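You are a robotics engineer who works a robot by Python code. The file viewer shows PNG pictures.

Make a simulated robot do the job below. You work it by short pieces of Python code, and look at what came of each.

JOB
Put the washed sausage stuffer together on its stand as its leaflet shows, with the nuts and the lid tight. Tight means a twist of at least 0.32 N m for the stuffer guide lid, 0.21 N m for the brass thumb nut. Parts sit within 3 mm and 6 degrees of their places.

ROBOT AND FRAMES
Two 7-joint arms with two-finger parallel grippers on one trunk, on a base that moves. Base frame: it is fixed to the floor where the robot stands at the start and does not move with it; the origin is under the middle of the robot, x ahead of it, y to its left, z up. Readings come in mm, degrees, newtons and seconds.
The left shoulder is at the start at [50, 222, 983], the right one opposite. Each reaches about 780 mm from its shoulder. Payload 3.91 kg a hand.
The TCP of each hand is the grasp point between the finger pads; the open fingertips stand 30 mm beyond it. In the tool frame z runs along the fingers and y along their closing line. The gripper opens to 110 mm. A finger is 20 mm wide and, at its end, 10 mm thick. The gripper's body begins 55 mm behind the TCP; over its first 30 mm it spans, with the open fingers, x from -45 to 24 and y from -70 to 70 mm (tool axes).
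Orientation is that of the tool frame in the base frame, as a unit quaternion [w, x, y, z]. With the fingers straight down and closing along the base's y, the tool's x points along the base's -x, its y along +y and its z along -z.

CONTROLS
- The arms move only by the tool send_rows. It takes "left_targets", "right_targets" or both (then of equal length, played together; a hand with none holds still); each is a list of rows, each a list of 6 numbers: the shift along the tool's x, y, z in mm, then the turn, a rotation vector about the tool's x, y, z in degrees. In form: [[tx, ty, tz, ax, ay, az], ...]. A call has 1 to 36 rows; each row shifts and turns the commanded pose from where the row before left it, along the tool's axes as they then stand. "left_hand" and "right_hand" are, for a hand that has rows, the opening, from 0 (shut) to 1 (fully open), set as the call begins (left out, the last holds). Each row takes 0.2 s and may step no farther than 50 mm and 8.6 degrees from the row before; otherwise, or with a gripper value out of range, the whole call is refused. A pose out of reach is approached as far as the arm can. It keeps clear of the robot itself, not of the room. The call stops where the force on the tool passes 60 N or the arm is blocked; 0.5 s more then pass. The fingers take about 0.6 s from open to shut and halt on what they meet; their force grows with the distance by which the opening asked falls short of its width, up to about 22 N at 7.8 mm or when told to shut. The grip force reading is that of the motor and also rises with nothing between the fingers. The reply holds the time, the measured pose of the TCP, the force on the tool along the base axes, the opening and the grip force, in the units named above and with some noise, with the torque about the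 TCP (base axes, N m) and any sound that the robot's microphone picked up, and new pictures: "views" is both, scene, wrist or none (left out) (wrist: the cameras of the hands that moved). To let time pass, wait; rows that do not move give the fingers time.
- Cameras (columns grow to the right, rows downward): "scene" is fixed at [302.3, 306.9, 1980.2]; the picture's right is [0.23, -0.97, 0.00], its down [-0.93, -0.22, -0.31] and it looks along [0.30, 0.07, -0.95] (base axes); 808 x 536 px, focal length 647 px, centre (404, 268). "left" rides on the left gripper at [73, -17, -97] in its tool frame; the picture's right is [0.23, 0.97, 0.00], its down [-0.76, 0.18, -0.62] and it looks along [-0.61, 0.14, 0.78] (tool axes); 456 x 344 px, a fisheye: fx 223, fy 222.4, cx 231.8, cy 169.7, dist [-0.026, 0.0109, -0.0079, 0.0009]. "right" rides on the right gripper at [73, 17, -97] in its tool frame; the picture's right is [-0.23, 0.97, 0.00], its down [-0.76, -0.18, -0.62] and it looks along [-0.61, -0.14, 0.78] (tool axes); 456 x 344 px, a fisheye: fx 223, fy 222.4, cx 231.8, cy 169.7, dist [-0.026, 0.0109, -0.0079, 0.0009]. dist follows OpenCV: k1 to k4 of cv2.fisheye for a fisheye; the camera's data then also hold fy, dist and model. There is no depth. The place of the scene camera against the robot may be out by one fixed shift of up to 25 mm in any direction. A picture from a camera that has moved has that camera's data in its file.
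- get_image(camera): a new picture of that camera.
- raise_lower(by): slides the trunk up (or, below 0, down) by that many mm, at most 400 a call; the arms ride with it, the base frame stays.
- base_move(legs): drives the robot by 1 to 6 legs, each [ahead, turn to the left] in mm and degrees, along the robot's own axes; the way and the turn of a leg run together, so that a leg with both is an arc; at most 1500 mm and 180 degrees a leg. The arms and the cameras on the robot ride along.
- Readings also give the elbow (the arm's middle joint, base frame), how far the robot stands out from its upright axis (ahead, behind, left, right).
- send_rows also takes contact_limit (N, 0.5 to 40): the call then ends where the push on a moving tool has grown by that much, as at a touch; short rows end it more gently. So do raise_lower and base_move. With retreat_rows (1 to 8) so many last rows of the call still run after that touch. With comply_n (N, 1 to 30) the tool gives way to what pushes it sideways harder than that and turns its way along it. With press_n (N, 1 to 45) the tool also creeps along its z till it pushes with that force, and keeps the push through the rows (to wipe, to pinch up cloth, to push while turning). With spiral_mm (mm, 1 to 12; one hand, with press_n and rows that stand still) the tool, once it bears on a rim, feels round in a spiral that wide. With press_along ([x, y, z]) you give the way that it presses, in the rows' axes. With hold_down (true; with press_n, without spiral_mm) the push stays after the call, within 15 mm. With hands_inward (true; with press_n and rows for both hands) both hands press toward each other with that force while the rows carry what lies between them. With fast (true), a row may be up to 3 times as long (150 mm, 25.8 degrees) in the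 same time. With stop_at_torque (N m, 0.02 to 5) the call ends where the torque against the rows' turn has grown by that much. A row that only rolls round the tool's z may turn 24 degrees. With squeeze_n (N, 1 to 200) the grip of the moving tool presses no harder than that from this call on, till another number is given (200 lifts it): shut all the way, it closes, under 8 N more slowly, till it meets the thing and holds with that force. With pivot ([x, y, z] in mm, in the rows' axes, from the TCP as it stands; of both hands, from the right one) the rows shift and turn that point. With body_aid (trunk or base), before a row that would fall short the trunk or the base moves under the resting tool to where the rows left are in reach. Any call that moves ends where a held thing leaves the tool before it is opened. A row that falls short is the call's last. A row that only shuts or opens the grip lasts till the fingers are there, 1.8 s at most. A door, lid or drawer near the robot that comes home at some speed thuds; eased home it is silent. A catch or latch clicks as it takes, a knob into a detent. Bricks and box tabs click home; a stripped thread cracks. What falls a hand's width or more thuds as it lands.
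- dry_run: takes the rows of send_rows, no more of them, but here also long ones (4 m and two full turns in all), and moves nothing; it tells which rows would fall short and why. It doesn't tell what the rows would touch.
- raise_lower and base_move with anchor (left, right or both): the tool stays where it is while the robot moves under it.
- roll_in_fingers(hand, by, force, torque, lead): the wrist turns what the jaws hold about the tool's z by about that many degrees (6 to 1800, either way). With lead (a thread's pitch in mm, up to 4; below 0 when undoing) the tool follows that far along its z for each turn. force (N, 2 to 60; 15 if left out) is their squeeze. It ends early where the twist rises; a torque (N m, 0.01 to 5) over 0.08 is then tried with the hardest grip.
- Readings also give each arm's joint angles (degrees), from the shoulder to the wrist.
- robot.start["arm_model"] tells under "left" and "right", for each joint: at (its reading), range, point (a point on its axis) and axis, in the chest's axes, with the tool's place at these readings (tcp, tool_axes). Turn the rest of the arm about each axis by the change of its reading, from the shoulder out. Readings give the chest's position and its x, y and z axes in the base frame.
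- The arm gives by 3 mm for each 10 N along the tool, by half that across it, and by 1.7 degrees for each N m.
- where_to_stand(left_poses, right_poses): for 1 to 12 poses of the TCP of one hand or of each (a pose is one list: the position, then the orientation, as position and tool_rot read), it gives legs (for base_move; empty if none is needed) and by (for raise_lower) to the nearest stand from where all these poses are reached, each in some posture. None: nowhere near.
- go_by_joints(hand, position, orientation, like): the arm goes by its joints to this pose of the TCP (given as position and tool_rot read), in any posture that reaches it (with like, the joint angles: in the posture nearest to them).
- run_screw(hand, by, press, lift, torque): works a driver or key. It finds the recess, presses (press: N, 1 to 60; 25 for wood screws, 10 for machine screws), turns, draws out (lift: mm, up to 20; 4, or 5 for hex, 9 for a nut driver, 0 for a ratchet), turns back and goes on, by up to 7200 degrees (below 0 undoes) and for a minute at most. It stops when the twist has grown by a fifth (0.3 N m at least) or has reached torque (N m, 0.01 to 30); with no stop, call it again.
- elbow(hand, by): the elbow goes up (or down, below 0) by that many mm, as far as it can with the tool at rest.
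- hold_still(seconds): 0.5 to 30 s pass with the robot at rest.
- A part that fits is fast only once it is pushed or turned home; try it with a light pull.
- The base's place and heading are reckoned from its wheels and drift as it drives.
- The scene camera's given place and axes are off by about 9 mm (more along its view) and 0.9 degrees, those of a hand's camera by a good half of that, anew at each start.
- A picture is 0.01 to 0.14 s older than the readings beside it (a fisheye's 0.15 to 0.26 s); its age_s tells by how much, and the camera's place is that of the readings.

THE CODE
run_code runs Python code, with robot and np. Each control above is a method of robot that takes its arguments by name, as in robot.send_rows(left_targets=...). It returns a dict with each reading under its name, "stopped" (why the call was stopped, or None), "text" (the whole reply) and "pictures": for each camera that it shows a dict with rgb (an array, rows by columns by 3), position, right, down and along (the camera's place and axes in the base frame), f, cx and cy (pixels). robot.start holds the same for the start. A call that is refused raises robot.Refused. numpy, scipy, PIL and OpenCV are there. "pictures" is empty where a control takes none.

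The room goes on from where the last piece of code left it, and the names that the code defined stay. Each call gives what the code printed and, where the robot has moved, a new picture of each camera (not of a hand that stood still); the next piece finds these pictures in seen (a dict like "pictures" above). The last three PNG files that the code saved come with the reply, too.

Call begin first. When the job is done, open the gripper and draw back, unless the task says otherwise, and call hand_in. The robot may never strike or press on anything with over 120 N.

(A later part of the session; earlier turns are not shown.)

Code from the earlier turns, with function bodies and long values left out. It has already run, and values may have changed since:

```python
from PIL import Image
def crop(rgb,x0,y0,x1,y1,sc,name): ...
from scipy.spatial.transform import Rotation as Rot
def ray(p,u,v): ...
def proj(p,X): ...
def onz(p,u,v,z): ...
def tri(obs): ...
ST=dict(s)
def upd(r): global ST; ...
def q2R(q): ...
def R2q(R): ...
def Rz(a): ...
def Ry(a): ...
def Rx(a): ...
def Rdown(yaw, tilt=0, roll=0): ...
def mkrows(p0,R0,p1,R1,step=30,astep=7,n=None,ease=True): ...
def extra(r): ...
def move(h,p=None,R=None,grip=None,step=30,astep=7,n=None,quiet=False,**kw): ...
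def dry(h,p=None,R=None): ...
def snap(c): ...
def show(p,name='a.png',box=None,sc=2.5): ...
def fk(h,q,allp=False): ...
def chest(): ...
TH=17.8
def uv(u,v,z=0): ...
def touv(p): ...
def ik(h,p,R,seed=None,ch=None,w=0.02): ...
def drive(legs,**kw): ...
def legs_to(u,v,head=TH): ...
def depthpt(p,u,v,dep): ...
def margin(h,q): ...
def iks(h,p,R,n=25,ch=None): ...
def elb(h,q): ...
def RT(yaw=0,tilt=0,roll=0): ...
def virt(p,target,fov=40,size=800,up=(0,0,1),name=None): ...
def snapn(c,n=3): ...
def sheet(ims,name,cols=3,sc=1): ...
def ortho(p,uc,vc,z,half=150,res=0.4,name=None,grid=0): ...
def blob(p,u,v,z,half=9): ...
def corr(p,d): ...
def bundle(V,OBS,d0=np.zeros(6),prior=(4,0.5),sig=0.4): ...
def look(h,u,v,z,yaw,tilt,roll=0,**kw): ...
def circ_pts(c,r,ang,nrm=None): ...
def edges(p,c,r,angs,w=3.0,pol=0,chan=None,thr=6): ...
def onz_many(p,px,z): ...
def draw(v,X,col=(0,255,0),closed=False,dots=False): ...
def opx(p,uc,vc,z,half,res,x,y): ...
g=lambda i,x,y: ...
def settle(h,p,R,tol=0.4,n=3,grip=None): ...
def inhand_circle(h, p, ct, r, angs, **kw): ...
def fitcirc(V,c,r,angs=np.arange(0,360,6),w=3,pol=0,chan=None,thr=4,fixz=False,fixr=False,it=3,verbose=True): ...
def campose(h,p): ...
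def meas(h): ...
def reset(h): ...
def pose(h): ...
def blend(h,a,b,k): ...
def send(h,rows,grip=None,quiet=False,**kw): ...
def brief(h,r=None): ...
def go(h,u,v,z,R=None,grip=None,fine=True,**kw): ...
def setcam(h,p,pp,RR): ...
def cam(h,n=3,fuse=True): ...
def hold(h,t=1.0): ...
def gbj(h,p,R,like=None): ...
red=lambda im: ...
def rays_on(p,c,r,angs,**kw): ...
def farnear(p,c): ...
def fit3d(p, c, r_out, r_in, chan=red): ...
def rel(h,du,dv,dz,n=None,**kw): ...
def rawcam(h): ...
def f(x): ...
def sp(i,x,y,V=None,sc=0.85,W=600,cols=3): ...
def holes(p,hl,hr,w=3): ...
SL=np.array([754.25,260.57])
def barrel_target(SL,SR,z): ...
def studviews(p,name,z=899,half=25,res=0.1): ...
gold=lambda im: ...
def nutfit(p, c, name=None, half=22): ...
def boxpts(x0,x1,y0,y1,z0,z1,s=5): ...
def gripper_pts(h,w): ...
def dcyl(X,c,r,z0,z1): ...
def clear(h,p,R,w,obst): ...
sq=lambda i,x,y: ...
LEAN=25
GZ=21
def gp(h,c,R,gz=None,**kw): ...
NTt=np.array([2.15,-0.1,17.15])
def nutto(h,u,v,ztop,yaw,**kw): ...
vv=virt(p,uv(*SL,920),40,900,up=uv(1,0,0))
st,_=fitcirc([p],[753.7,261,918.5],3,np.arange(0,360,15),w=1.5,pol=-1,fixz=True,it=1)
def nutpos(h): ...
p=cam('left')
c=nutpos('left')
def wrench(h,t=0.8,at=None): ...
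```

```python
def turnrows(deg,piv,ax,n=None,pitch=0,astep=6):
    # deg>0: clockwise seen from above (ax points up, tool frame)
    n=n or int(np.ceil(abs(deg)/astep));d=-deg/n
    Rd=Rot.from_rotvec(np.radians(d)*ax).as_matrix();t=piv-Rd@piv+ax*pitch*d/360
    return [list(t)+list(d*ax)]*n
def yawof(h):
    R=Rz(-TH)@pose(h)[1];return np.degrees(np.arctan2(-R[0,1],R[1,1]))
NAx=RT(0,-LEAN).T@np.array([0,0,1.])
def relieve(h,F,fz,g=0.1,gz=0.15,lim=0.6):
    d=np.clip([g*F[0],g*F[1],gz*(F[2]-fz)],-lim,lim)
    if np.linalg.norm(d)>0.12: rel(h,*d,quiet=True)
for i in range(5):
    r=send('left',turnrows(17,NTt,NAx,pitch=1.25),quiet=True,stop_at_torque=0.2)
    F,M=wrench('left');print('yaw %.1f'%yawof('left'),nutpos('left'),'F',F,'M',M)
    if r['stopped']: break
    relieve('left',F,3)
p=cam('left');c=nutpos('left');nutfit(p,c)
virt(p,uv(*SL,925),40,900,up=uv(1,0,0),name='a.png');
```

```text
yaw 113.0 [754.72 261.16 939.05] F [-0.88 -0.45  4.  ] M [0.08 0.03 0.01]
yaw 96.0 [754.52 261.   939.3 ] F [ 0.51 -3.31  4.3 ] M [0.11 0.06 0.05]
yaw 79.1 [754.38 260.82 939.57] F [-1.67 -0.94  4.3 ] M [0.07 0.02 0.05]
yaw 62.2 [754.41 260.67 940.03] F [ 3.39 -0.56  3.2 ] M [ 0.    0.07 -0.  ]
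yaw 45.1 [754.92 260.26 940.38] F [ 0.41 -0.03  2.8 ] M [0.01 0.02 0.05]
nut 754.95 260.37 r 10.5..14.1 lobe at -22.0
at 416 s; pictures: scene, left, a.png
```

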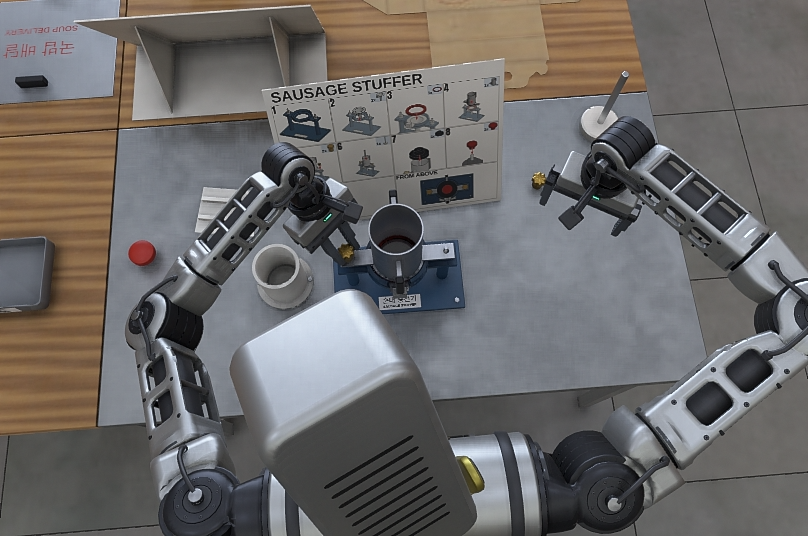

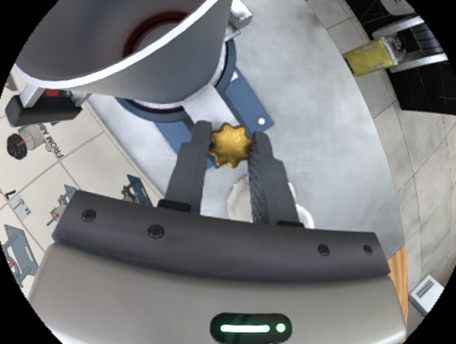

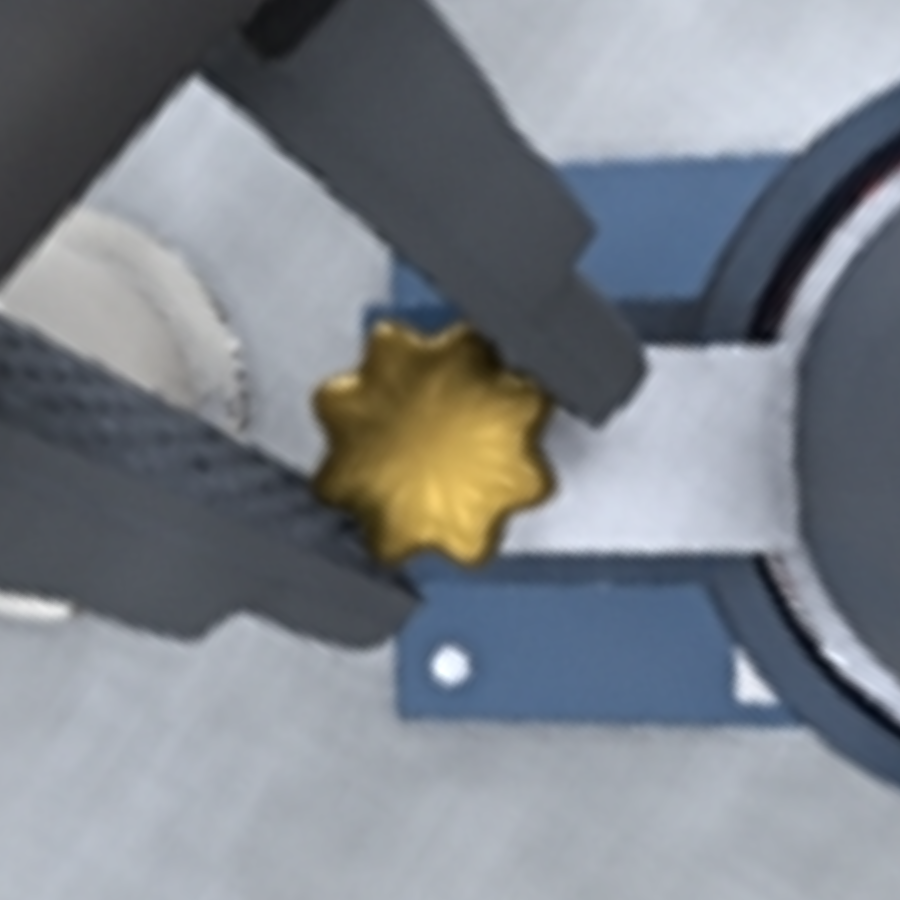

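```python
for i in range(4):
    rel('left',0,0,0.6,quiet=True);F,M=wrench('left');print(nutpos('left'),'F',F,'M',M)
    if F[2]<-3: break
k=i+1
for j in range(6):
    rel('left',0,0,-0.5,quiet=True);F,M=wrench('left');print(nutpos('left'),'F',F,'M',M)
    if F[2]>-0.5: break
```

```text
[754.9  260.   941.09] F [-0.47 -0.16  3.  ] M [ 0.02 -0.01  0.  ]
[754.9  259.81 941.65] F [-0.26 -1.81  1.  ] M [ 0.04 -0.02 -0.04]
[754.89 259.66 942.12] F [ 0.01 -0.63 -0.4 ] M [ 0.    0.06 -0.01]
[754.89 259.53 942.51] F [ 0.06 -0.13 -2.  ] M [-0.01  0.   -0.02]
[754.89 259.41 941.92] F [-0.06  2.43 -3.1 ] M [-0.06 -0.01 -0.01]
[754.89 259.31 941.43] F [ 0.44  3.01 -3.1 ] M [-0.06 -0.01  0.02]
[754.9  259.22 941.02] F [-0.31  1.99 -0.7 ] M [ 0.02  0.03 -0.03]
[754.9  259.14 940.68] F [-0.04  3.16  0.6 ] M [ 0.01  0.08 -0.03]
at 425 s; pictures: scene
```

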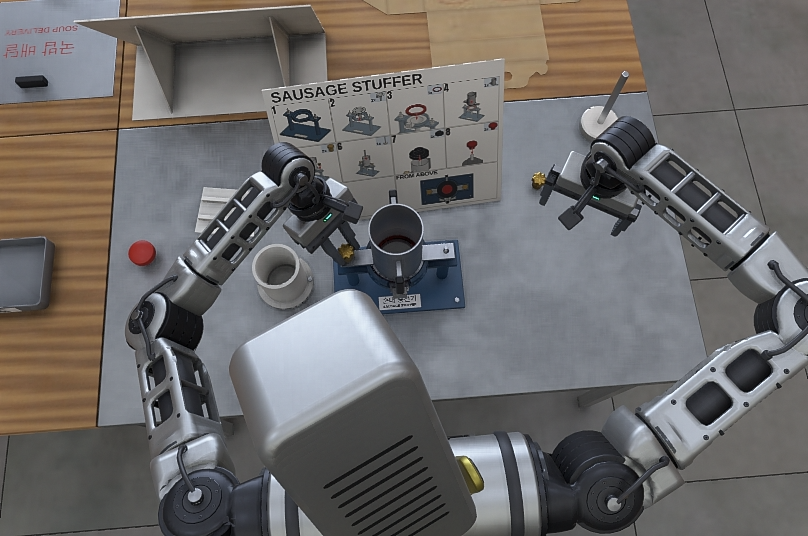

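```python
TURN={'left':85,'right':0}
def regrip(h,y0,ztop,yc):
    send(h,[[0]*6]*2,grip=0.36,quiet=True)
    send(h,turnrows(yawof(h)-y0,NTt,NAx,astep=8),quiet=True)
    p=cam(h);c=nutpos(h);cu,cv,ph=nutfit(p,[c[0],c[1],ztop])
    assert np.hypot(cu-c[0],cv-c[1])<4
    y=ph+22.5;y=y+45*np.round((y0-y)/45)
    if y>yc+52: y-=45
    R=RT(y,-LEAN);pt=uv(cu,cv,ztop)-R@NTt
    if abs(y-yawof(h))>2: send(h,turnrows(yawof(h)-y,NTt,NAx,astep=8),quiet=True)
    move(h,pt,R,quiet=True)
    send(h,[[0]*6]*4,grip=0,quiet=True)
    F,M=wrench(h);print('gripped yaw %.1f'%yawof(h),nutpos(h),'w',ST[h+'_grip_width'],'F',F,'M',M);relieve(h,F,1)
def stroke(h,yend,lim=0.12,step=22.5,pitch=1.25):
    while yawof(h)>yend+3:
        y0=yawof(h);d=min(step,y0-yend)
        r=send(h,turnrows(d,NTt,NAx,pitch=pitch),quiet=True,stop_at_torque=0.15)
        F,M=wrench(h);TURN[h]+=y0-yawof(h);print('  total %.0f yaw %.1f'%(TURN[h],yawof(h)),nutpos(h),'F',F,'M',M,'w',ST[h+'_grip_width'])
        if r['stopped'] or M[2]>lim or np.abs(F).max()>12: return True
        relieve(h,F,1)
    return False
ZT=939.8
for k in range(4):
    regrip('left',135,ZT,90)
    if stroke('left',45): break
    ZT-=0.31
p=cam('left');virt(p,uv(*SL,925),40,900,up=uv(1,0,0),name='a.png');
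```

```text
nut 754.8 260.31 r 11.2..14.2 lobe at 22.4
gripped yaw 134.9 [754.84 260.41 939.85] w 26.4 F [-0.53 -0.35 -1.1 ] M [-0.02 -0.03 -0.03]
  total 108 yaw 112.3 [754.9  260.23 939.59] F [ 0.27 -1.14  2.  ] M [-0.13  0.02  0.02] w 26.4
  total 130 yaw 89.7 [754.88 259.94 939.45] F [ 0.56 -4.48  3.  ] M [ 0.1   0.05 -0.  ] w 26.4
  total 153 yaw 67.2 [754.62 259.65 939.22] F [-1.94 -1.79  1.4 ] M [ 0.05 -0.06  0.08] w 26.4
  total 175 yaw 45.0 [754.23 259.67 939.04] F [-2.99  1.17  0.7 ] M [-0.04 -0.08  0.01] w 26.4
nut 754.45 260.83 r 11.2..14.2 lobe at -22.3
gripped yaw 135.1 [754.61 261.22 939.34] w 26.2 F [-3.28 -0.42 -0.1 ] M [-0.01  0.1   0.02]
  total 197 yaw 112.6 [754.29 261.17 938.83] F [-0.76 -2.38  0.9 ] M [0.04 0.01 0.05] w 26.2
  total 220 yaw 90.1 [754.38 261.09 938.69] F [-0.89  0.18  0.5 ] M [-0.02  0.01 -0.04] w 26.2
  total 242 yaw 67.6 [754.35 260.86 938.51] F [ 0.47  0.8  -3.2 ] M [-0.04 -0.   -0.  ] w 26.2
  total 265 yaw 45.2 [754.43 260.51 938.1 ] F [-1.23 -3.18  0.3 ] M [ 0.05 -0.02  0.09] w 26.2
nut 754.74 260.34 r 11.2..14.2 lobe at -22.2
gripped yaw 135.2 [754.9  260.22 939.04] w 26.2 F [-0.75 -0.7   0.8 ] M [ 0.01 -0.02 -0.03]
  total 287 yaw 112.7 [754.81 260.24 938.78] F [-0.36 -2.09  0.1 ] M [ 0.02 -0.    0.02] w 26.2
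  total 310 yaw 90.1 [754.78 260.06 938.5 ] F [-3.02 -1.87 -0.3 ] M [ 0.03 -0.08  0.02] w 26.2
  total 332 yaw 67.6 [754.5  259.94 938.69] F [-1.79 -3.63  0.3 ] M [ 0.05 -0.04  0.02] w 26.2
  total 355 yaw 45.1 [754.34 259.7  938.71] F [-1.77 -2.58  0.4 ] M [ 0.05 -0.02  0.06] w 26.2
nut 754.68 260.06 r 11.3..14.2 lobe at -22.2
gripped yaw 135.3 [754.84 260.51 938.97] w 26.4 F [-1.53 -1.82  0.3 ] M [ 0.    0.03 -0.02]
  total 377 yaw 112.8 [754.85 260.48 938.88] F [ 1.87 -0.71 -0.1 ] M [-0.01 -0.01 -0.01] w 26.4
  total 400 yaw 90.3 [755.05 260.42 938.74] F [0.03 0.41 0.4 ] M [ 0.04 -0.02 -0.01] w 26.4
  total 422 yaw 67.9 [755.03 260.28 938.68] F [ 2.28 -3.04 -0.2 ] M [0.09 0.06 0.01] w 26.4
  total 445 yaw 45.4 [754.99 260.   938.34] F [-0.54 -2.98 -0.3 ] M [ 0.07 -0.02  0.07] w 26.4
at 490 s; pictures: scene, a.png
```

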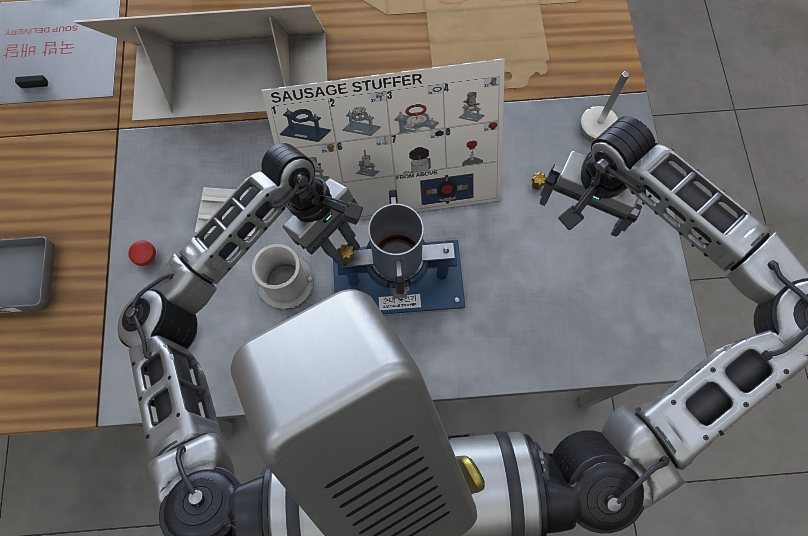

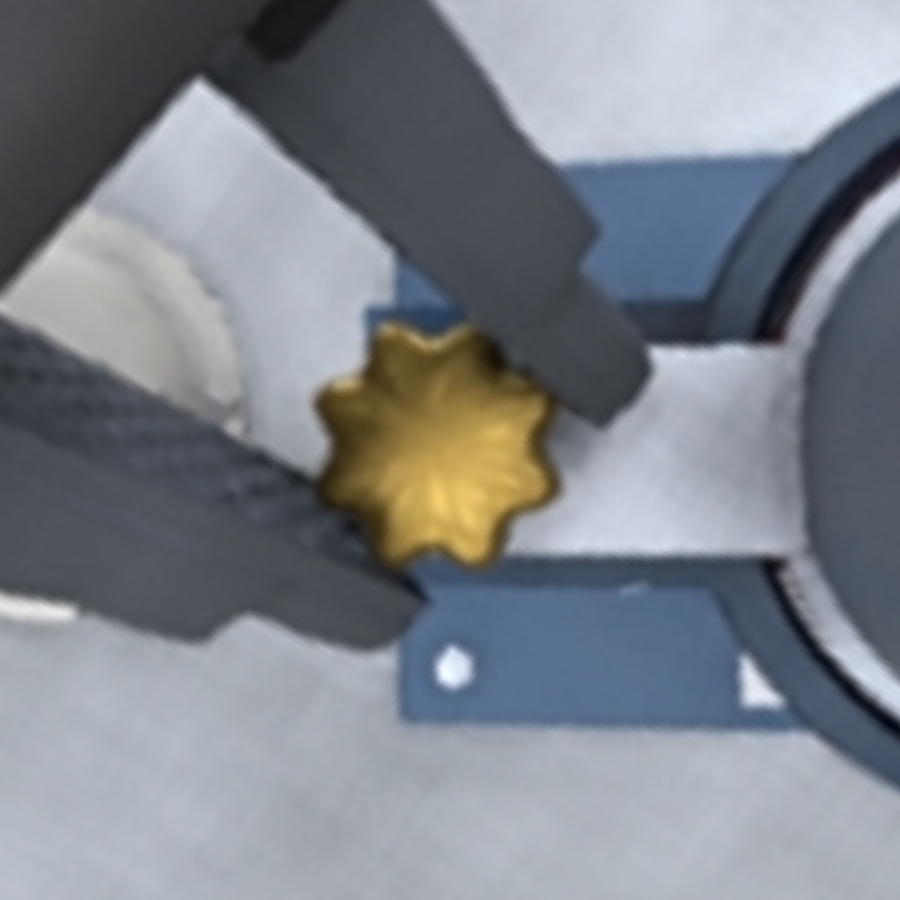

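```python
ZT=938.0
for k in range(6):
    regrip('left',135,ZT,90)
    if stroke('left',45,pitch=1.75): break
    ZT=max(ZT-0.45,935)
p=cam('left');virt(p,uv(*SL,925),40,900,up=uv(1,0,0),name='a.png');
```

```text
nut 755.24 259.98 r 11.3..14.2 lobe at -22.2
gripped yaw 135.2 [755.05 259.81 938.1 ] w 26.4 F [-1.3   0.21  0.5 ] M [ 0.04 -0.09  0.03]
  total 467 yaw 112.6 [754.96 259.82 938.14] F [ 0.54 -0.28  0.4 ] M [-0.   -0.03 -0.01] w 26.4
  total 490 yaw 90.1 [754.82 259.86 938.19] F [-0.95 -0.33 -0.5 ] M [ 0.01 -0.04 -0.  ] w 26.4
  total 512 yaw 67.6 [754.62 259.91 938.12] F [-0.79 -0.17  3.1 ] M [ 0.03 -0.03  0.02] w 26.4
  total 535 yaw 45.0 [754.54 260.09 938.28] F [-4.   -1.34  0.4 ] M [ 0.01 -0.1   0.03] w 26.4
nut 754.7 260.04 r 11.3..14.2 lobe at -22.4
gripped yaw 135.1 [754.49 259.97 937.55] w 26.5 F [-1.43  0.77 -0.8 ] M [-0.01  0.   -0.03]
  total 557 yaw 112.6 [754.52 260.1  936.98] F [-1.52  0.49 -2.1 ] M [0.05 0.13 0.  ] w 26.5
  total 580 yaw 90.1 [754.36 260.04 936.61] F [-0.41 -2.6  -0.3 ] M [ 0.04  0.   -0.02] w 26.5
  total 602 yaw 67.6 [754.27 259.69 936.52] F [-1.27 -2.32 -0.9 ] M [ 0.   -0.06 -0.02] w 26.5
  total 625 yaw 45.1 [754.15 259.55 936.24] F [-0.72 -3.87  0.1 ] M [ 0.06 -0.06  0.02] w 26.5
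nut 753.69 260.45 r 11.3..14.3 lobe at -22.2
gripped yaw 135.2 [753.9  260.36 936.94] w 26.0 F [-1.6  -1.38 -0.3 ] M [ 0.01 -0.    0.01]
  total 647 yaw 112.7 [753.98 260.04 936.46] F [ 2.17 -1.43 -0.5 ] M [0.06 0.06 0.03] w 26.0
  total 670 yaw 90.2 [754.33 259.67 936.15] F [ 2.97 -2.53 -0.3 ] M [0.05 0.06 0.05] w 26.0
  total 692 yaw 67.7 [754.53 259.44 936.04] F [ 2.6  -0.73 -0.5 ] M [0.02 0.02 0.03] w 26.0
  total 715 yaw 45.3 [754.47 259.62 936.02] F [-0.5  -0.26  0.  ] M [ 0.   -0.05 -0.03] w 26.0
nut 753.95 260.45 r 11.4..14.3 lobe at -22.1
gripped yaw 135.4 [754.37 260.67 936.71] w 26.2 F [ 0.48 -0.15 -0.1 ] M [-0.03 -0.05  0.02]
  total 737 yaw 112.9 [754.49 260.73 936.59] F [-2.98  0.54  0.1 ] M [-0.01 -0.07  0.02] w 26.2
  total 760 yaw 90.3 [754.2  260.76 936.27] F [ 1.23 -2.39  0.  ] M [0.11 0.06 0.05] w 26.2
  total 782 yaw 67.8 [754.42 260.44 935.97] F [ 2.99 -1.48  0.2 ] M [0.08 0.07 0.01] w 26.2
  total 805 yaw 45.3 [754.71 260.3  935.89] F [ 0.18 -2.37  0.2 ] M [ 0.07  0.04 -0.02] w 26.2
nut 754.1 259.95 r 11.3..14.3 lobe at -21.8
gripped yaw 135.7 [754.24 259.86 936.29] w 26.3 F [0.44 0.38 0.2 ] M [0.01 0.01 0.01]
  total 827 yaw 113.1 [754.32 259.92 936.22] F [ 2.67 -0.86 -0.5 ] M [-0.01  0.05  0.04] w 26.3
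  total 850 yaw 90.6 [754.29 259.82 936.26] F [3.73 0.17 1.6 ] M [0.03 0.09 0.02] w 26.3
  total 872 yaw 68.0 [754.24 259.81 936.49] F [-2.54 -2.02  1.  ] M [ 0.1  -0.06  0.01] w 26.3
  total 895 yaw 45.4 [754.02 259.74 936.15] F [-0.45 -2.38  2.6 ] M [ 0.03 -0.   -0.03] w 26.3
nut 754.21 260.19 r 11.2..14.2 lobe at -22.1
gripped yaw 135.4 [754.26 260.59 936.14] w 26.3 F [-1.58  0.3   0.3 ] M [0.02 0.   0.05]
  total 917 yaw 112.8 [753.99 260.79 936.31] F [-0.18 -0.57  2.  ] M [0.05 0.01 0.03] w 26.3
  total 940 yaw 90.3 [753.98 260.79 936.61] F [ 1.49 -0.58  2.4 ] M [0.1  0.07 0.02] w 26.3
  total 962 yaw 67.8 [754.29 260.54 936.75] F [-1.01 -0.2   0.7 ] M [-0.02 -0.04  0.01] w 26.3
  total 985 yaw 45.3 [754.32 260.37 936.53] F [ 3.28 -2.21  0.4 ] M [-0.13  0.05  0.04] w 26.3
at 586 s; pictures: scene, a.png
```

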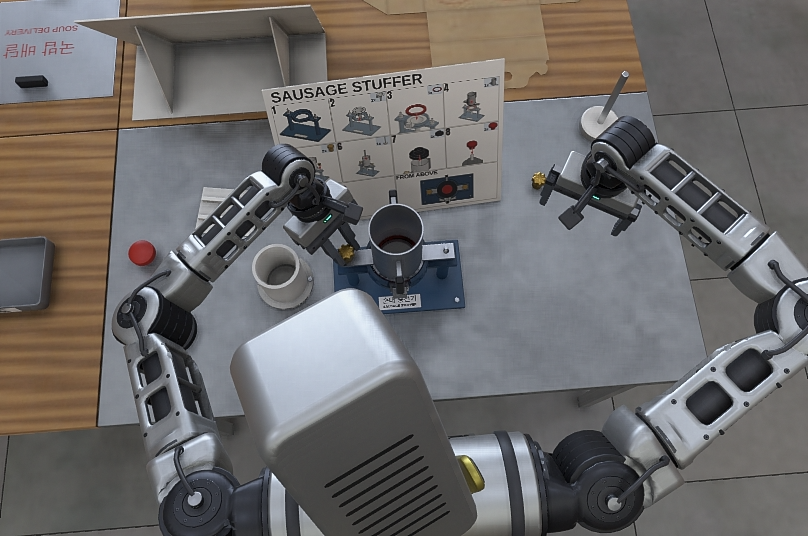

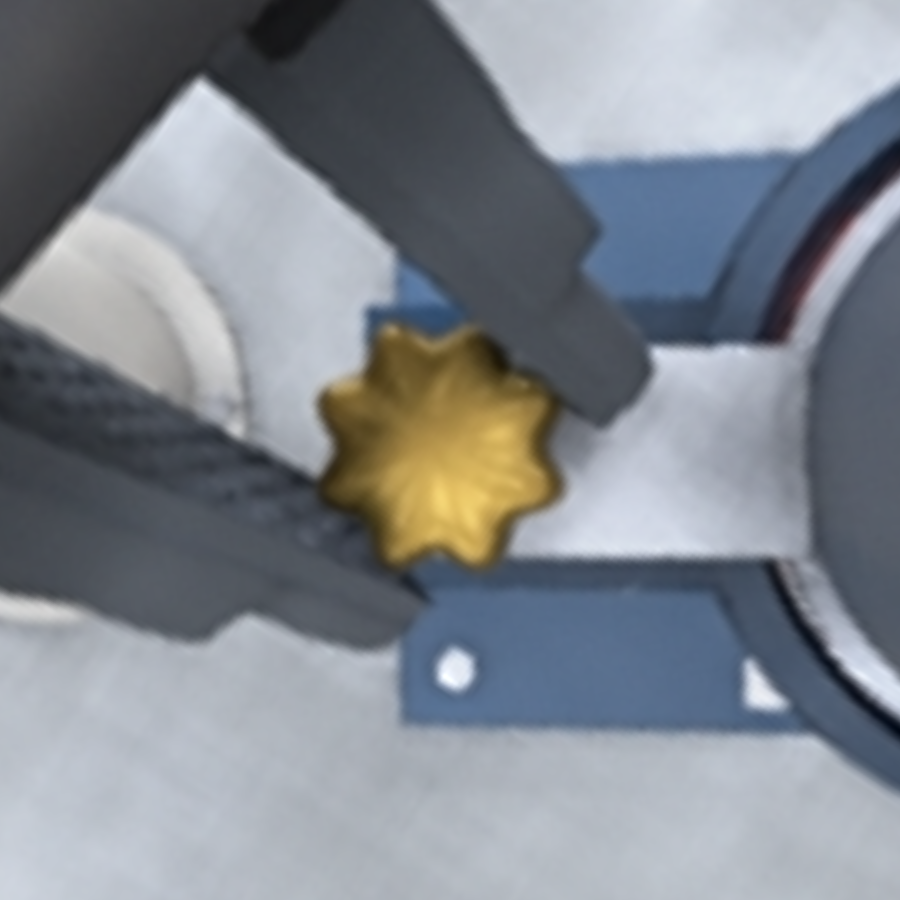

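```python
ZT=935.8
for k in range(5):
    regrip('left',135,ZT,90)
    if stroke('left',45,pitch=1.4): break
    ZT=max(ZT-0.35,934.5)
p=cam('left');virt(p,uv(*SL,925),40,900,up=uv(1,0,0),name='a.png');
```

```text
nut 755.24 260.48 r 11.3..14.3 lobe at -22.3
gripped yaw 135.1 [755.26 260.5  935.69] w 26.2 F [ 0.2  -0.69  1.1 ] M [-0.05  0.01 -0.01]
  total 1007 yaw 112.6 [755.12 260.33 935.63] F [-1.33 -3.15  0.4 ] M [ 0.09 -0.01  0.03] w 26.2
  total 1030 yaw 90.1 [754.84 260.15 935.48] F [-3.17 -2.03  0.2 ] M [ 0.06 -0.08  0.02] w 26.2
  total 1052 yaw 67.6 [754.41 260.1  935.46] F [-0.38 -3.14  0.1 ] M [ 0.05 -0.03  0.09] w 26.2
  total 1075 yaw 45.1 [754.45 259.89 935.53] F [-0.89 -2.76  0.7 ] M [0.06 0.02 0.05] w 26.2
nut 753.85 260.38 r 11.2..14.2 lobe at -22.4
gripped yaw 135.0 [754.22 260.6  935.58] w 26.2 F [-2.   -1.98 -1.1 ] M [-0.03 -0.02 -0.03]
  total 1097 yaw 112.5 [754.32 260.36 934.83] F [ 1.98 -2.    0.1 ] M [0.04 0.08 0.04] w 26.2
  total 1120 yaw 90.1 [754.48 260.08 934.8 ] F [ 2.66 -0.54  0.3 ] M [0.01 0.02 0.01] w 26.2
  total 1142 yaw 67.6 [754.65 259.88 934.84] F [-0.35 -3.04  1.  ] M [ 0.08 -0.07  0.08] w 26.2
  total 1165 yaw 45.0 [754.44 259.64 934.79] F [ 0.19 -3.    0.3 ] M [ 0.08  0.02 -0.  ] w 26.2
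nut 754.88 260.13 r 11.2..14.2 lobe at 22.4
gripped yaw 134.9 [754.78 260.07 934.94] w 26.2 F [-2.02 -0.09 -0.9 ] M [-0.02  0.03  0.  ]
  total 1187 yaw 112.3 [754.75 259.86 934.6 ] F [ 2.89 -0.82 -0.6 ] M [ 0.02  0.07 -0.05] w 26.2
  total 1210 yaw 89.8 [754.95 259.77 934.22] F [-1.42  0.14  0.2 ] M [-0.09 -0.11 -0.07] w 26.2
  total 1232 yaw 67.3 [754.59 260.01 933.94] F [-0.64  0.94  0.  ] M [-0.04  0.02 -0.05] w 26.2
  total 1255 yaw 45.0 [754.46 260.23 933.86] F [ 0.06 -2.12  0.1 ] M [0.04 0.01 0.05] w 26.2
nut 754.24 261.02 r 11.4..14.2 lobe at -22.3
gripped yaw 135.2 [754.72 261.2  934.81] w 26.2 F [-0.97 -1.37  0.1 ] M [-0.02  0.02  0.01]
  total 1277 yaw 112.7 [754.6  260.91 934.9 ] F [-0.13 -0.06 -0.9 ] M [-0.01 -0.01 -0.05] w 26.2
  total 1300 yaw 90.2 [754.68 260.91 934.86] F [ 1.34 -3.69  1.3 ] M [0.11 0.08 0.05] w 26.2
  total 1322 yaw 67.7 [754.71 260.62 935.09] F [ 2.51 -0.7   0.7 ] M [0.01 0.02 0.01] w 26.2
  total 1345 yaw 45.2 [754.83 260.52 934.98] F [-0.33 -1.68  1.9 ] M [ 0.07  0.01 -0.01] w 26.2
nut 754.54 260.67 r 11.3..14.3 lobe at -22.3
gripped yaw 135.1 [754.68 260.86 934.8 ] w 26.4 F [ 0.46 -1.83  2.8 ] M [ 0.    0.09 -0.03]
  total 1367 yaw 112.6 [754.76 260.6  934.83] F [-1.08 -2.38 -3.4 ] M [ 0.05 -0.11  0.02] w 26.4
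  total 1390 yaw 90.1 [754.67 260.18 933.99] F [ 2.57 -0.83 -0.9 ] M [-0.01  0.06  0.03] w 26.4
  total 1412 yaw 67.6 [754.86 260.04 933.71] F [0.22 0.03 3.2 ] M [ 0.11 -0.01 -0.05] w 26.4
  total 1435 yaw 45.1 [754.75 259.92 934.01] F [-0.35 -2.72 -0.1 ] M [ 0.01 -0.03  0.03] w 26.4
at 667 s; pictures: scene, a.png
```

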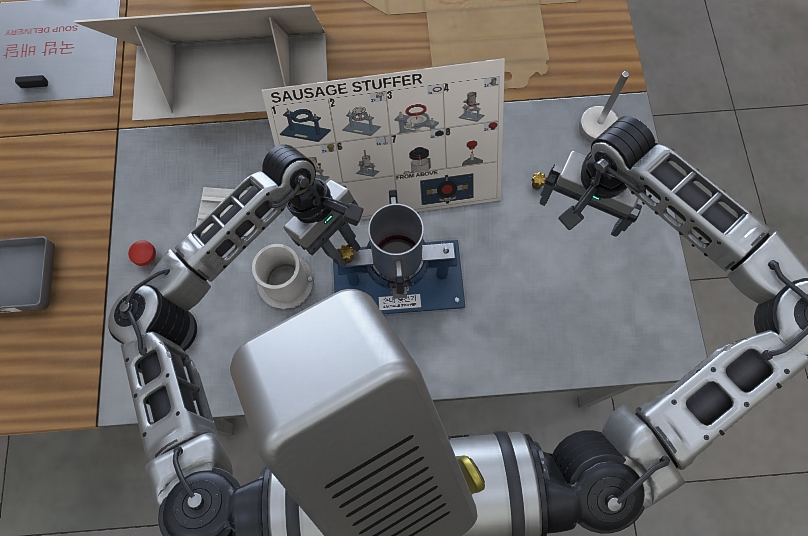

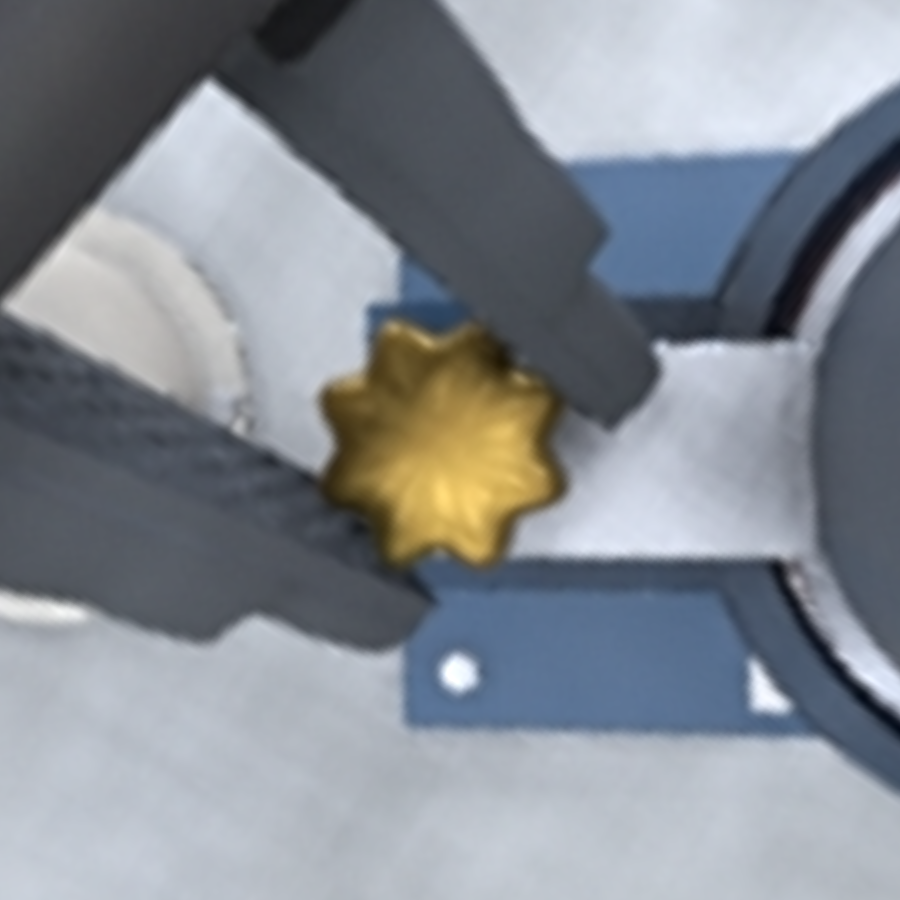

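```python
ZT=934.3
for k in range(3):
    regrip('left',135,ZT,90)
    if stroke('left',45,pitch=1.25): break
    ZT=ZT-0.3
```

```text
nut 754.34 260.27 r 11.2..14.1 lobe at -22.3
gripped yaw 135.2 [754.33 260.29 934.56] w 26.2 F [1.26 0.65 0.1 ] M [ 0.02 -0.01  0.01]
left est [750.36 268.05 950.4 ] meas [750.36 268.05 950.4 ] zax [0.185, -0.377, -0.908] yaw 116.2 F [2.3 0.2 0.9] M [-0.01 -0.11 -0.15] w 26.2 gf 22.1 STOP: stopped in row 4 (left hand): the torque grew by the amount asked; the commanded pose is now the measured one
  total 1454 yaw 116.2 [754.49 259.88 935.74] F [ 0.24  0.76 -0.1 ] M [-0.03 -0.04 -0.1 ] w 26.2
at 676 s; pictures: scene, left
```

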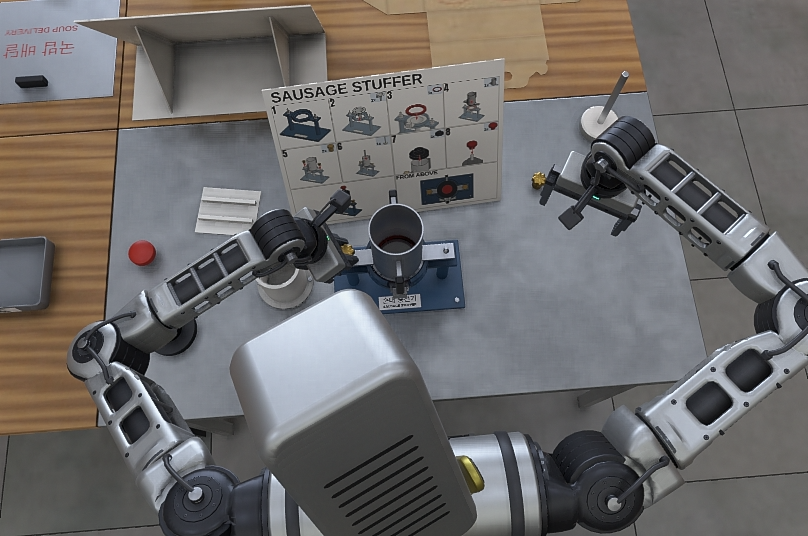

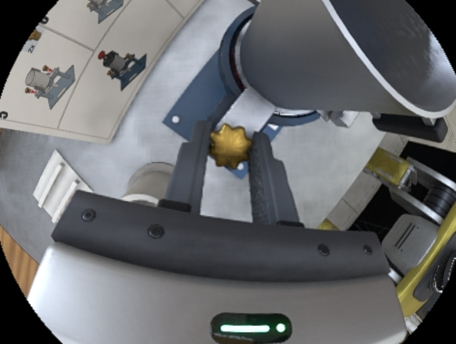

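```python
def wr(h,n=3):
    L=[np.r_[wrench(h,0.5)] for i in range(n)];m=np.mean(L,0);return m[:3],m[3:]
def tighten(h,target,step=1.5,nmax=16,fit=True):
    for i in range(nmax):
        r=send(h,turnrows(step,NTt,NAx,n=1),quiet=True)
        F,M=wr(h);TURN[h]+=step
        print('yaw %.1f'%yawof(h),'F',F,'M',M,'w',ST[h+'_grip_width'])
        if fit:
            p=cam(h,1,fuse=False);nutfit(p,nutpos(h))
        if M[2]>target or r['stopped'] or np.abs(F).max()>12: break
        if np.abs(F).max()>2: relieve(h,F,0)
tighten('left',0.28)
```

```text
yaw 115.0 F [ 2.49 -1.29 -0.07] M [0.02 0.07 0.1 ] w 26.2
nut 754.43 260.28 r 10.9..14.1 lobe at 3.4
yaw 113.6 F [-1.13 -0.02  0.13] M [-0.   -0.02  0.12] w 26.2
nut 754.62 260.3 r 10.9..14.1 lobe at 1.8
yaw 112.2 F [-3.57  0.45  0.03] M [-0.04 -0.08  0.13] w 26.2
nut 754.55 260.31 r 10.9..14.1 lobe at 0.2
yaw 110.8 F [-0.87 -0.84  0.23] M [ 0.02 -0.01  0.13] w 26.2
nut 754.23 260.13 r 10.7..14.2 lobe at -0.9
yaw 109.4 F [ 2.8  -0.55  0.27] M [0.02 0.08 0.17] w 26.2
nut 754.31 260.12 r 11.0..14.3 lobe at -2.6
yaw 107.9 F [-0.69  0.57 -0.07] M [ 0.   -0.01  0.14] w 26.2
nut 754.59 259.85 r 10.8..14.1 lobe at -4.3
yaw 106.4 F [ 2.12  1.81 -0.3 ] M [-0.04  0.01  0.13] w 26.2
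nut 754.49 259.78 r 10.9..14.1 lobe at -5.2
yaw 105.0 F [-2.5   0.49 -0.9 ] M [-0.03 -0.07  0.19] w 26.2
nut 754.82 260.15 r 11.0..14.0 lobe at -6.9
yaw 103.5 F [ 2.37  0.08 -0.4 ] M [-0.01  0.02  0.18] w 26.2
nut 754.64 260.4 r 10.8..14.1 lobe at -8.4
yaw 102.0 F [ 2.65  0.06 -0.1 ] M [-0.05  0.03  0.16] w 26.2
nut 754.89 260.71 r 10.9..14.0 lobe at -9.9
yaw 100.5 F [-1.26  0.76 -0.63] M [-0.02 -0.04  0.16] w 26.2
nut 755.03 260.84 r 10.9..14.1 lobe at -11.4
yaw 99.0 F [-1.44  0.74 -0.53] M [-0.01 -0.04  0.15] w 26.2
nut 755.28 260.87 r 10.7..14.0 lobe at -12.6
yaw 97.5 F [-1.27 -1.76 -0.87] M [ 0.01 -0.    0.17] w 26.2
nut 755.33 260.78 r 10.8..14.1 lobe at -13.7
yaw 96.0 F [-1.64  0.35 -0.97] M [-0.02 -0.04  0.16] w 26.2
nut 755.48 260.76 r 10.9..14.1 lobe at -15.5
yaw 94.6 F [-2.04  0.3  -0.7 ] M [-0.01 -0.05  0.17] w 26.2
nut 755.4 260.61 r 10.7..14.0 lobe at -17.4
yaw 93.0 F [ 2.36 -0.62  0.53] M [-0.    0.04  0.19] w 26.2
nut 755.18 260.69 r 10.8..14.3 lobe at -18.6
at 721 s; pictures: scene, left
```

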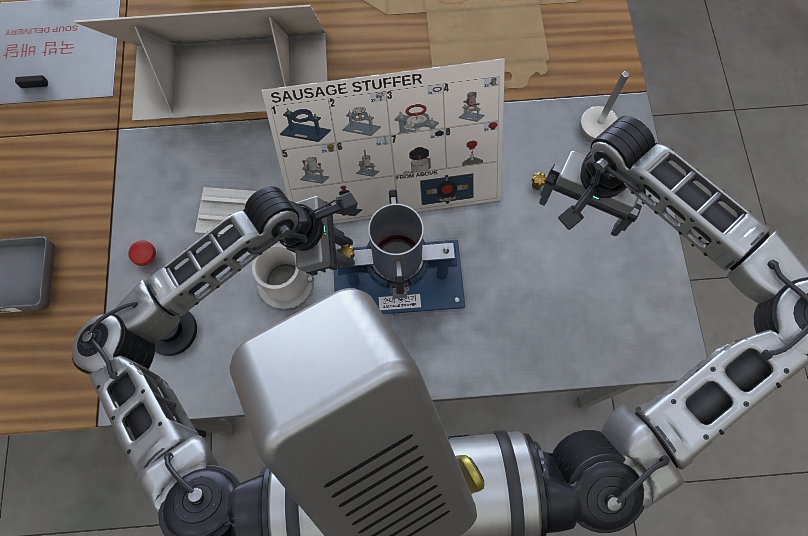

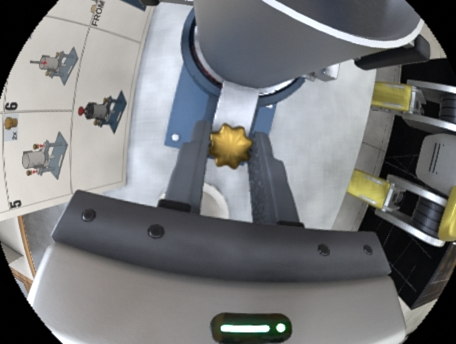

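```python
tighten('left',0.29,step=3,nmax=15)
```

```text
yaw 90.0 F [-1.31  0.28  0.5 ] M [ 0.03 -0.03  0.16] w 26.2
nut 755.17 260.52 r 10.9..14.1 lobe at -21.3
yaw 87.0 F [2.57 0.37 0.  ] M [-0.02  0.04  0.18] w 26.2
nut 754.99 260.4 r 10.9..14.2 lobe at 20.6
yaw 84.0 F [-1.1   0.84  0.37] M [ 0.01 -0.03  0.2 ] w 26.2
nut 754.63 260.31 r 10.7..14.2 lobe at 17.7
yaw 81.1 F [-1.7   0.69 -0.07] M [-0.04 -0.03  0.24] w 26.2
nut 754.52 260.46 r 11.1..14.1 lobe at 15.2
yaw 78.1 F [-2.03  0.76 -0.47] M [ 0.02 -0.03  0.23] w 26.2
nut 754.25 260.08 r 10.3..14.3 lobe at 11.9
yaw 75.1 F [-1.26  0.23 -0.4 ] M [-0.03 -0.03  0.23] w 26.3
nut 753.95 260.21 r 10.7..14.3 lobe at 9.6
yaw 72.2 F [-2.09  0.81  0.23] M [-0.01 -0.03  0.27] w 26.3
nut 753.8 260.24 r 10.7..14.3 lobe at 7.0
yaw 69.2 F [-1.55  0.64 -0.1 ] M [-0.02 -0.03  0.27] w 26.3
nut 753.73 260.42 r 10.7..14.5 lobe at 3.9
yaw 66.2 F [-4.06 -0.97  0.07] M [ 0.04 -0.02  0.31] w 26.7
nut 753.63 260.26 r 10.2..14.4 lobe at 1.8
at 745 s; pictures: scene, left
```

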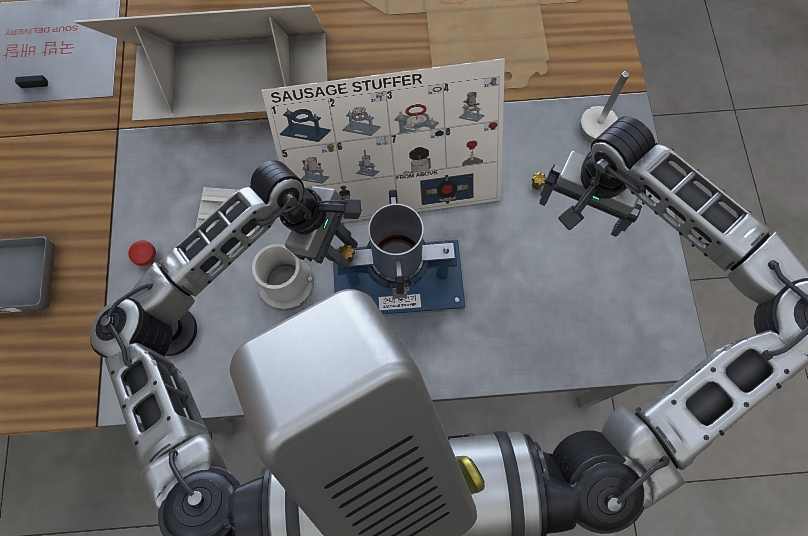

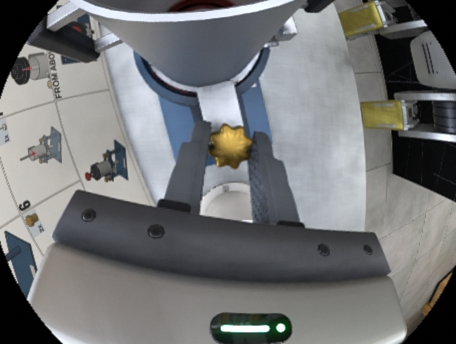

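```python
send('left',[[0]*6]*3,grip=0.38)
print('zero',wr('left',5))
p=cam('left');LN=nutfit(p,nutpos('left'))
rel('left',10,25,30,n=6)
go('left',740,400,1020,RT(60,-10),fine=False)
go('left',660,520,1050,RT(60),fine=False)
N2V=[]
for (u,v,z,yaw,tilt) in [(860,-140,930,-20,10),(890,-150,880,-30,0)]:
    dry('right',uv(u,v,z),RT(yaw,tilt))
    go('right',u,v,z,RT(yaw,tilt),grip=0.42);N2V.append(cam('right'))
N2=np.array([930,-117,791.])
for p in N2V: N2[:2]=nutfit(p,N2,half=35)[:2]
sheet([ortho(p,*N2,60,0.2,grid=10) for p in N2V],'a.png',2)
print(ST['right_joint angles'])
```

```text
left est [757.14 268.12 949.64] meas [758.27 267.82 949.9 ] zax [-0.171, -0.384, -0.908] yaw 66.2 F [ 0.3 -0.2 -0.4] M [-0.06 -0.02  0.01] w 41.4 gf 0.0 
zero (array([-0.11,  0.06, -0.34]), array([ 0.  , -0.01,  0.  ]))
nut 752.93 259.64 r 11.2..14.1 lobe at 1.6
left est [767.44 293.5  979.63] meas [768.73 294.5  978.9 ] zax [-0.172, -0.383, -0.908] yaw 66.1 F [-1.   0.6 -0.7] M [-0.03 -0.   -0.02] w 41.4 gf 0.1 
every row is in reach
right est [ 859.67 -140.    929.93] meas [ 859.02 -140.    929.8 ] zax [0.163, -0.06, -0.985] yaw -20.0 F [ 0.3 -0.5  0.1] M [ 0.02 -0.02 -0.01] w 45.8 gf 0.0 
every row is in reach
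right est [ 889.86 -149.73  880.03] meas [ 889.58 -149.18  880.1 ] zax [0.001, 0.0, -1.0] yaw -30.0 F [-0.3 -0.1  0.6] M [0.   0.04 0.02] w 45.8 gf 0.1 
nut 933.84 -121.36 r 10.0..16.2 lobe at -16.4
nut 936.62 -118.66 r 5.3..16.1 lobe at 16.5
[86.0, 36.1, -110.7, 48.8, -76.7, 70.6, -137.6]
at 758 s; pictures: scene, right, left, a.png
```

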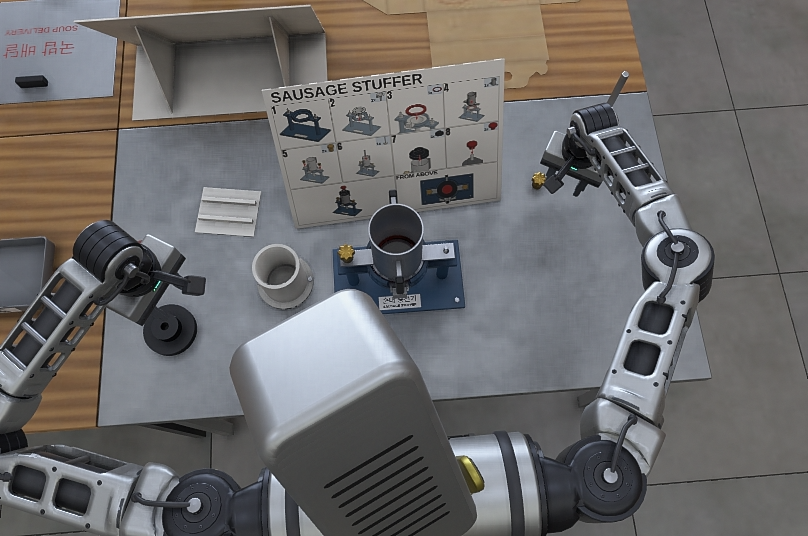

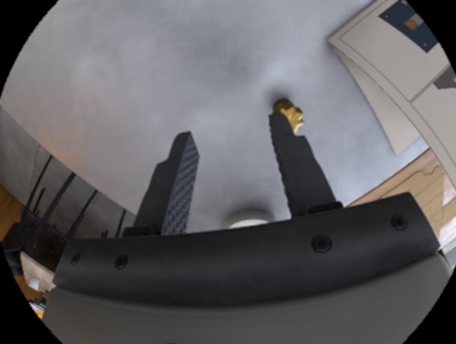

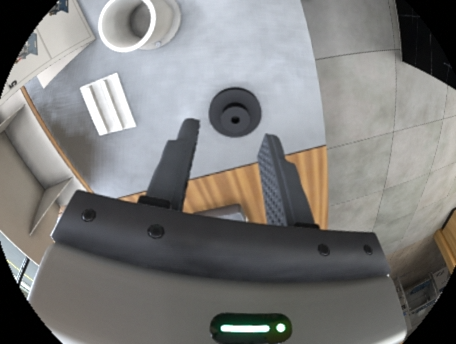

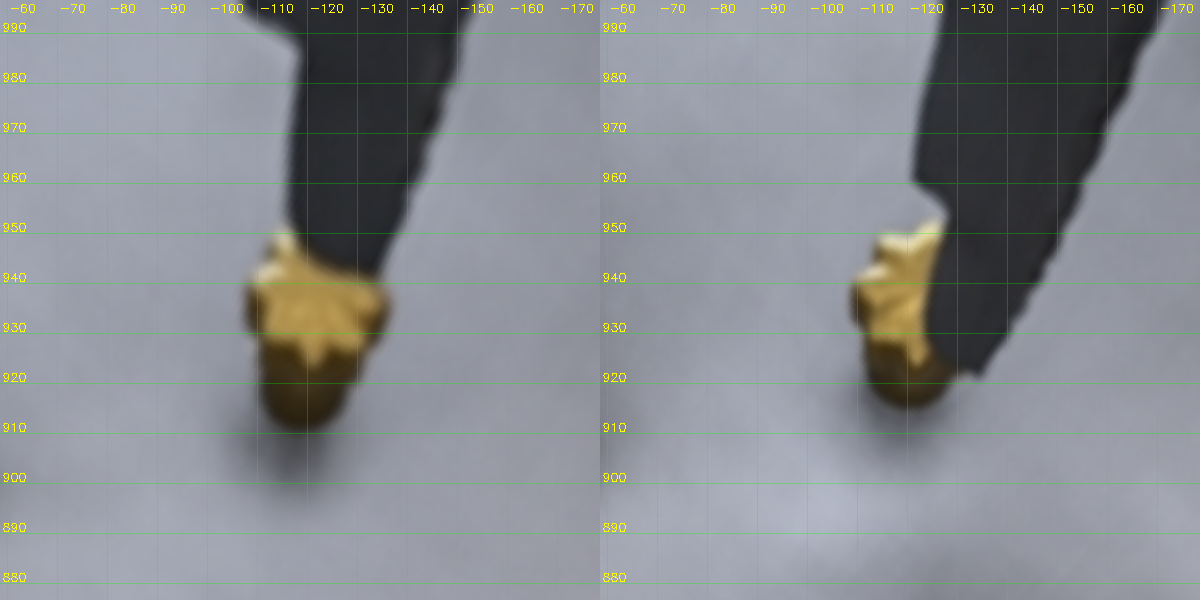

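```python
go('right',850,-170,930,RT(-90),fine=False)
Rp=RT(-161.5,-LEAN)
go('right',860,-160,910,Rp,fine=False)
gp('right',[938,-122.5,830],Rp,step=15)
p=cam('right');cu,cv,ph=nutfit(p,[938,-122.5,791]);assert np.hypot(cu-938,cv+122.5)<5
ya=ph+22.5;ya+=45*np.round((-161.5-ya)/45);Rp=RT(ya,-LEAN);print(ya)
r=move('right',uv(cu,cv,786)-Rp@[0,0,GZ],Rp,step=5,contact_limit=3)
p=cam('right');cu,cv,ph=nutfit(p,[cu,cv,791]);pp,RR=pose('right');print(RR.T@(uv(cu,cv,791)-pp))
virt(p,uv(cu,cv,790),30,700,up=uv(-1,0,0),name='a.png');
```

```text
right est [ 929.63 -125.07  848.82] meas [ 929.72 -124.58  848.4 ] zax [0.4, 0.136, -0.906] yaw -161.5 F [ 0.1 -0.3 -0.6] M [ 0.01 -0.01  0.  ] w 45.8 gf 0.1 
nut 937.49 -123.55 r 11.3..14.1 lobe at -6.8
-164.3090098626338
right est [ 929.14 -126.08  804.95] meas [ 929.75 -126.47  804.7 ] zax [0.408, 0.112, -0.906] yaw -164.4 F [ 0.8 -0.2  0. ] M [ 0.01  0.02 -0.01] w 45.8 gf 0.1 
nut 936.84 -123.92 r 11.2..14.1 lobe at -7.1
[ 1.21  0.11 15.96]
at 769 s; pictures: scene, right, a.png
```

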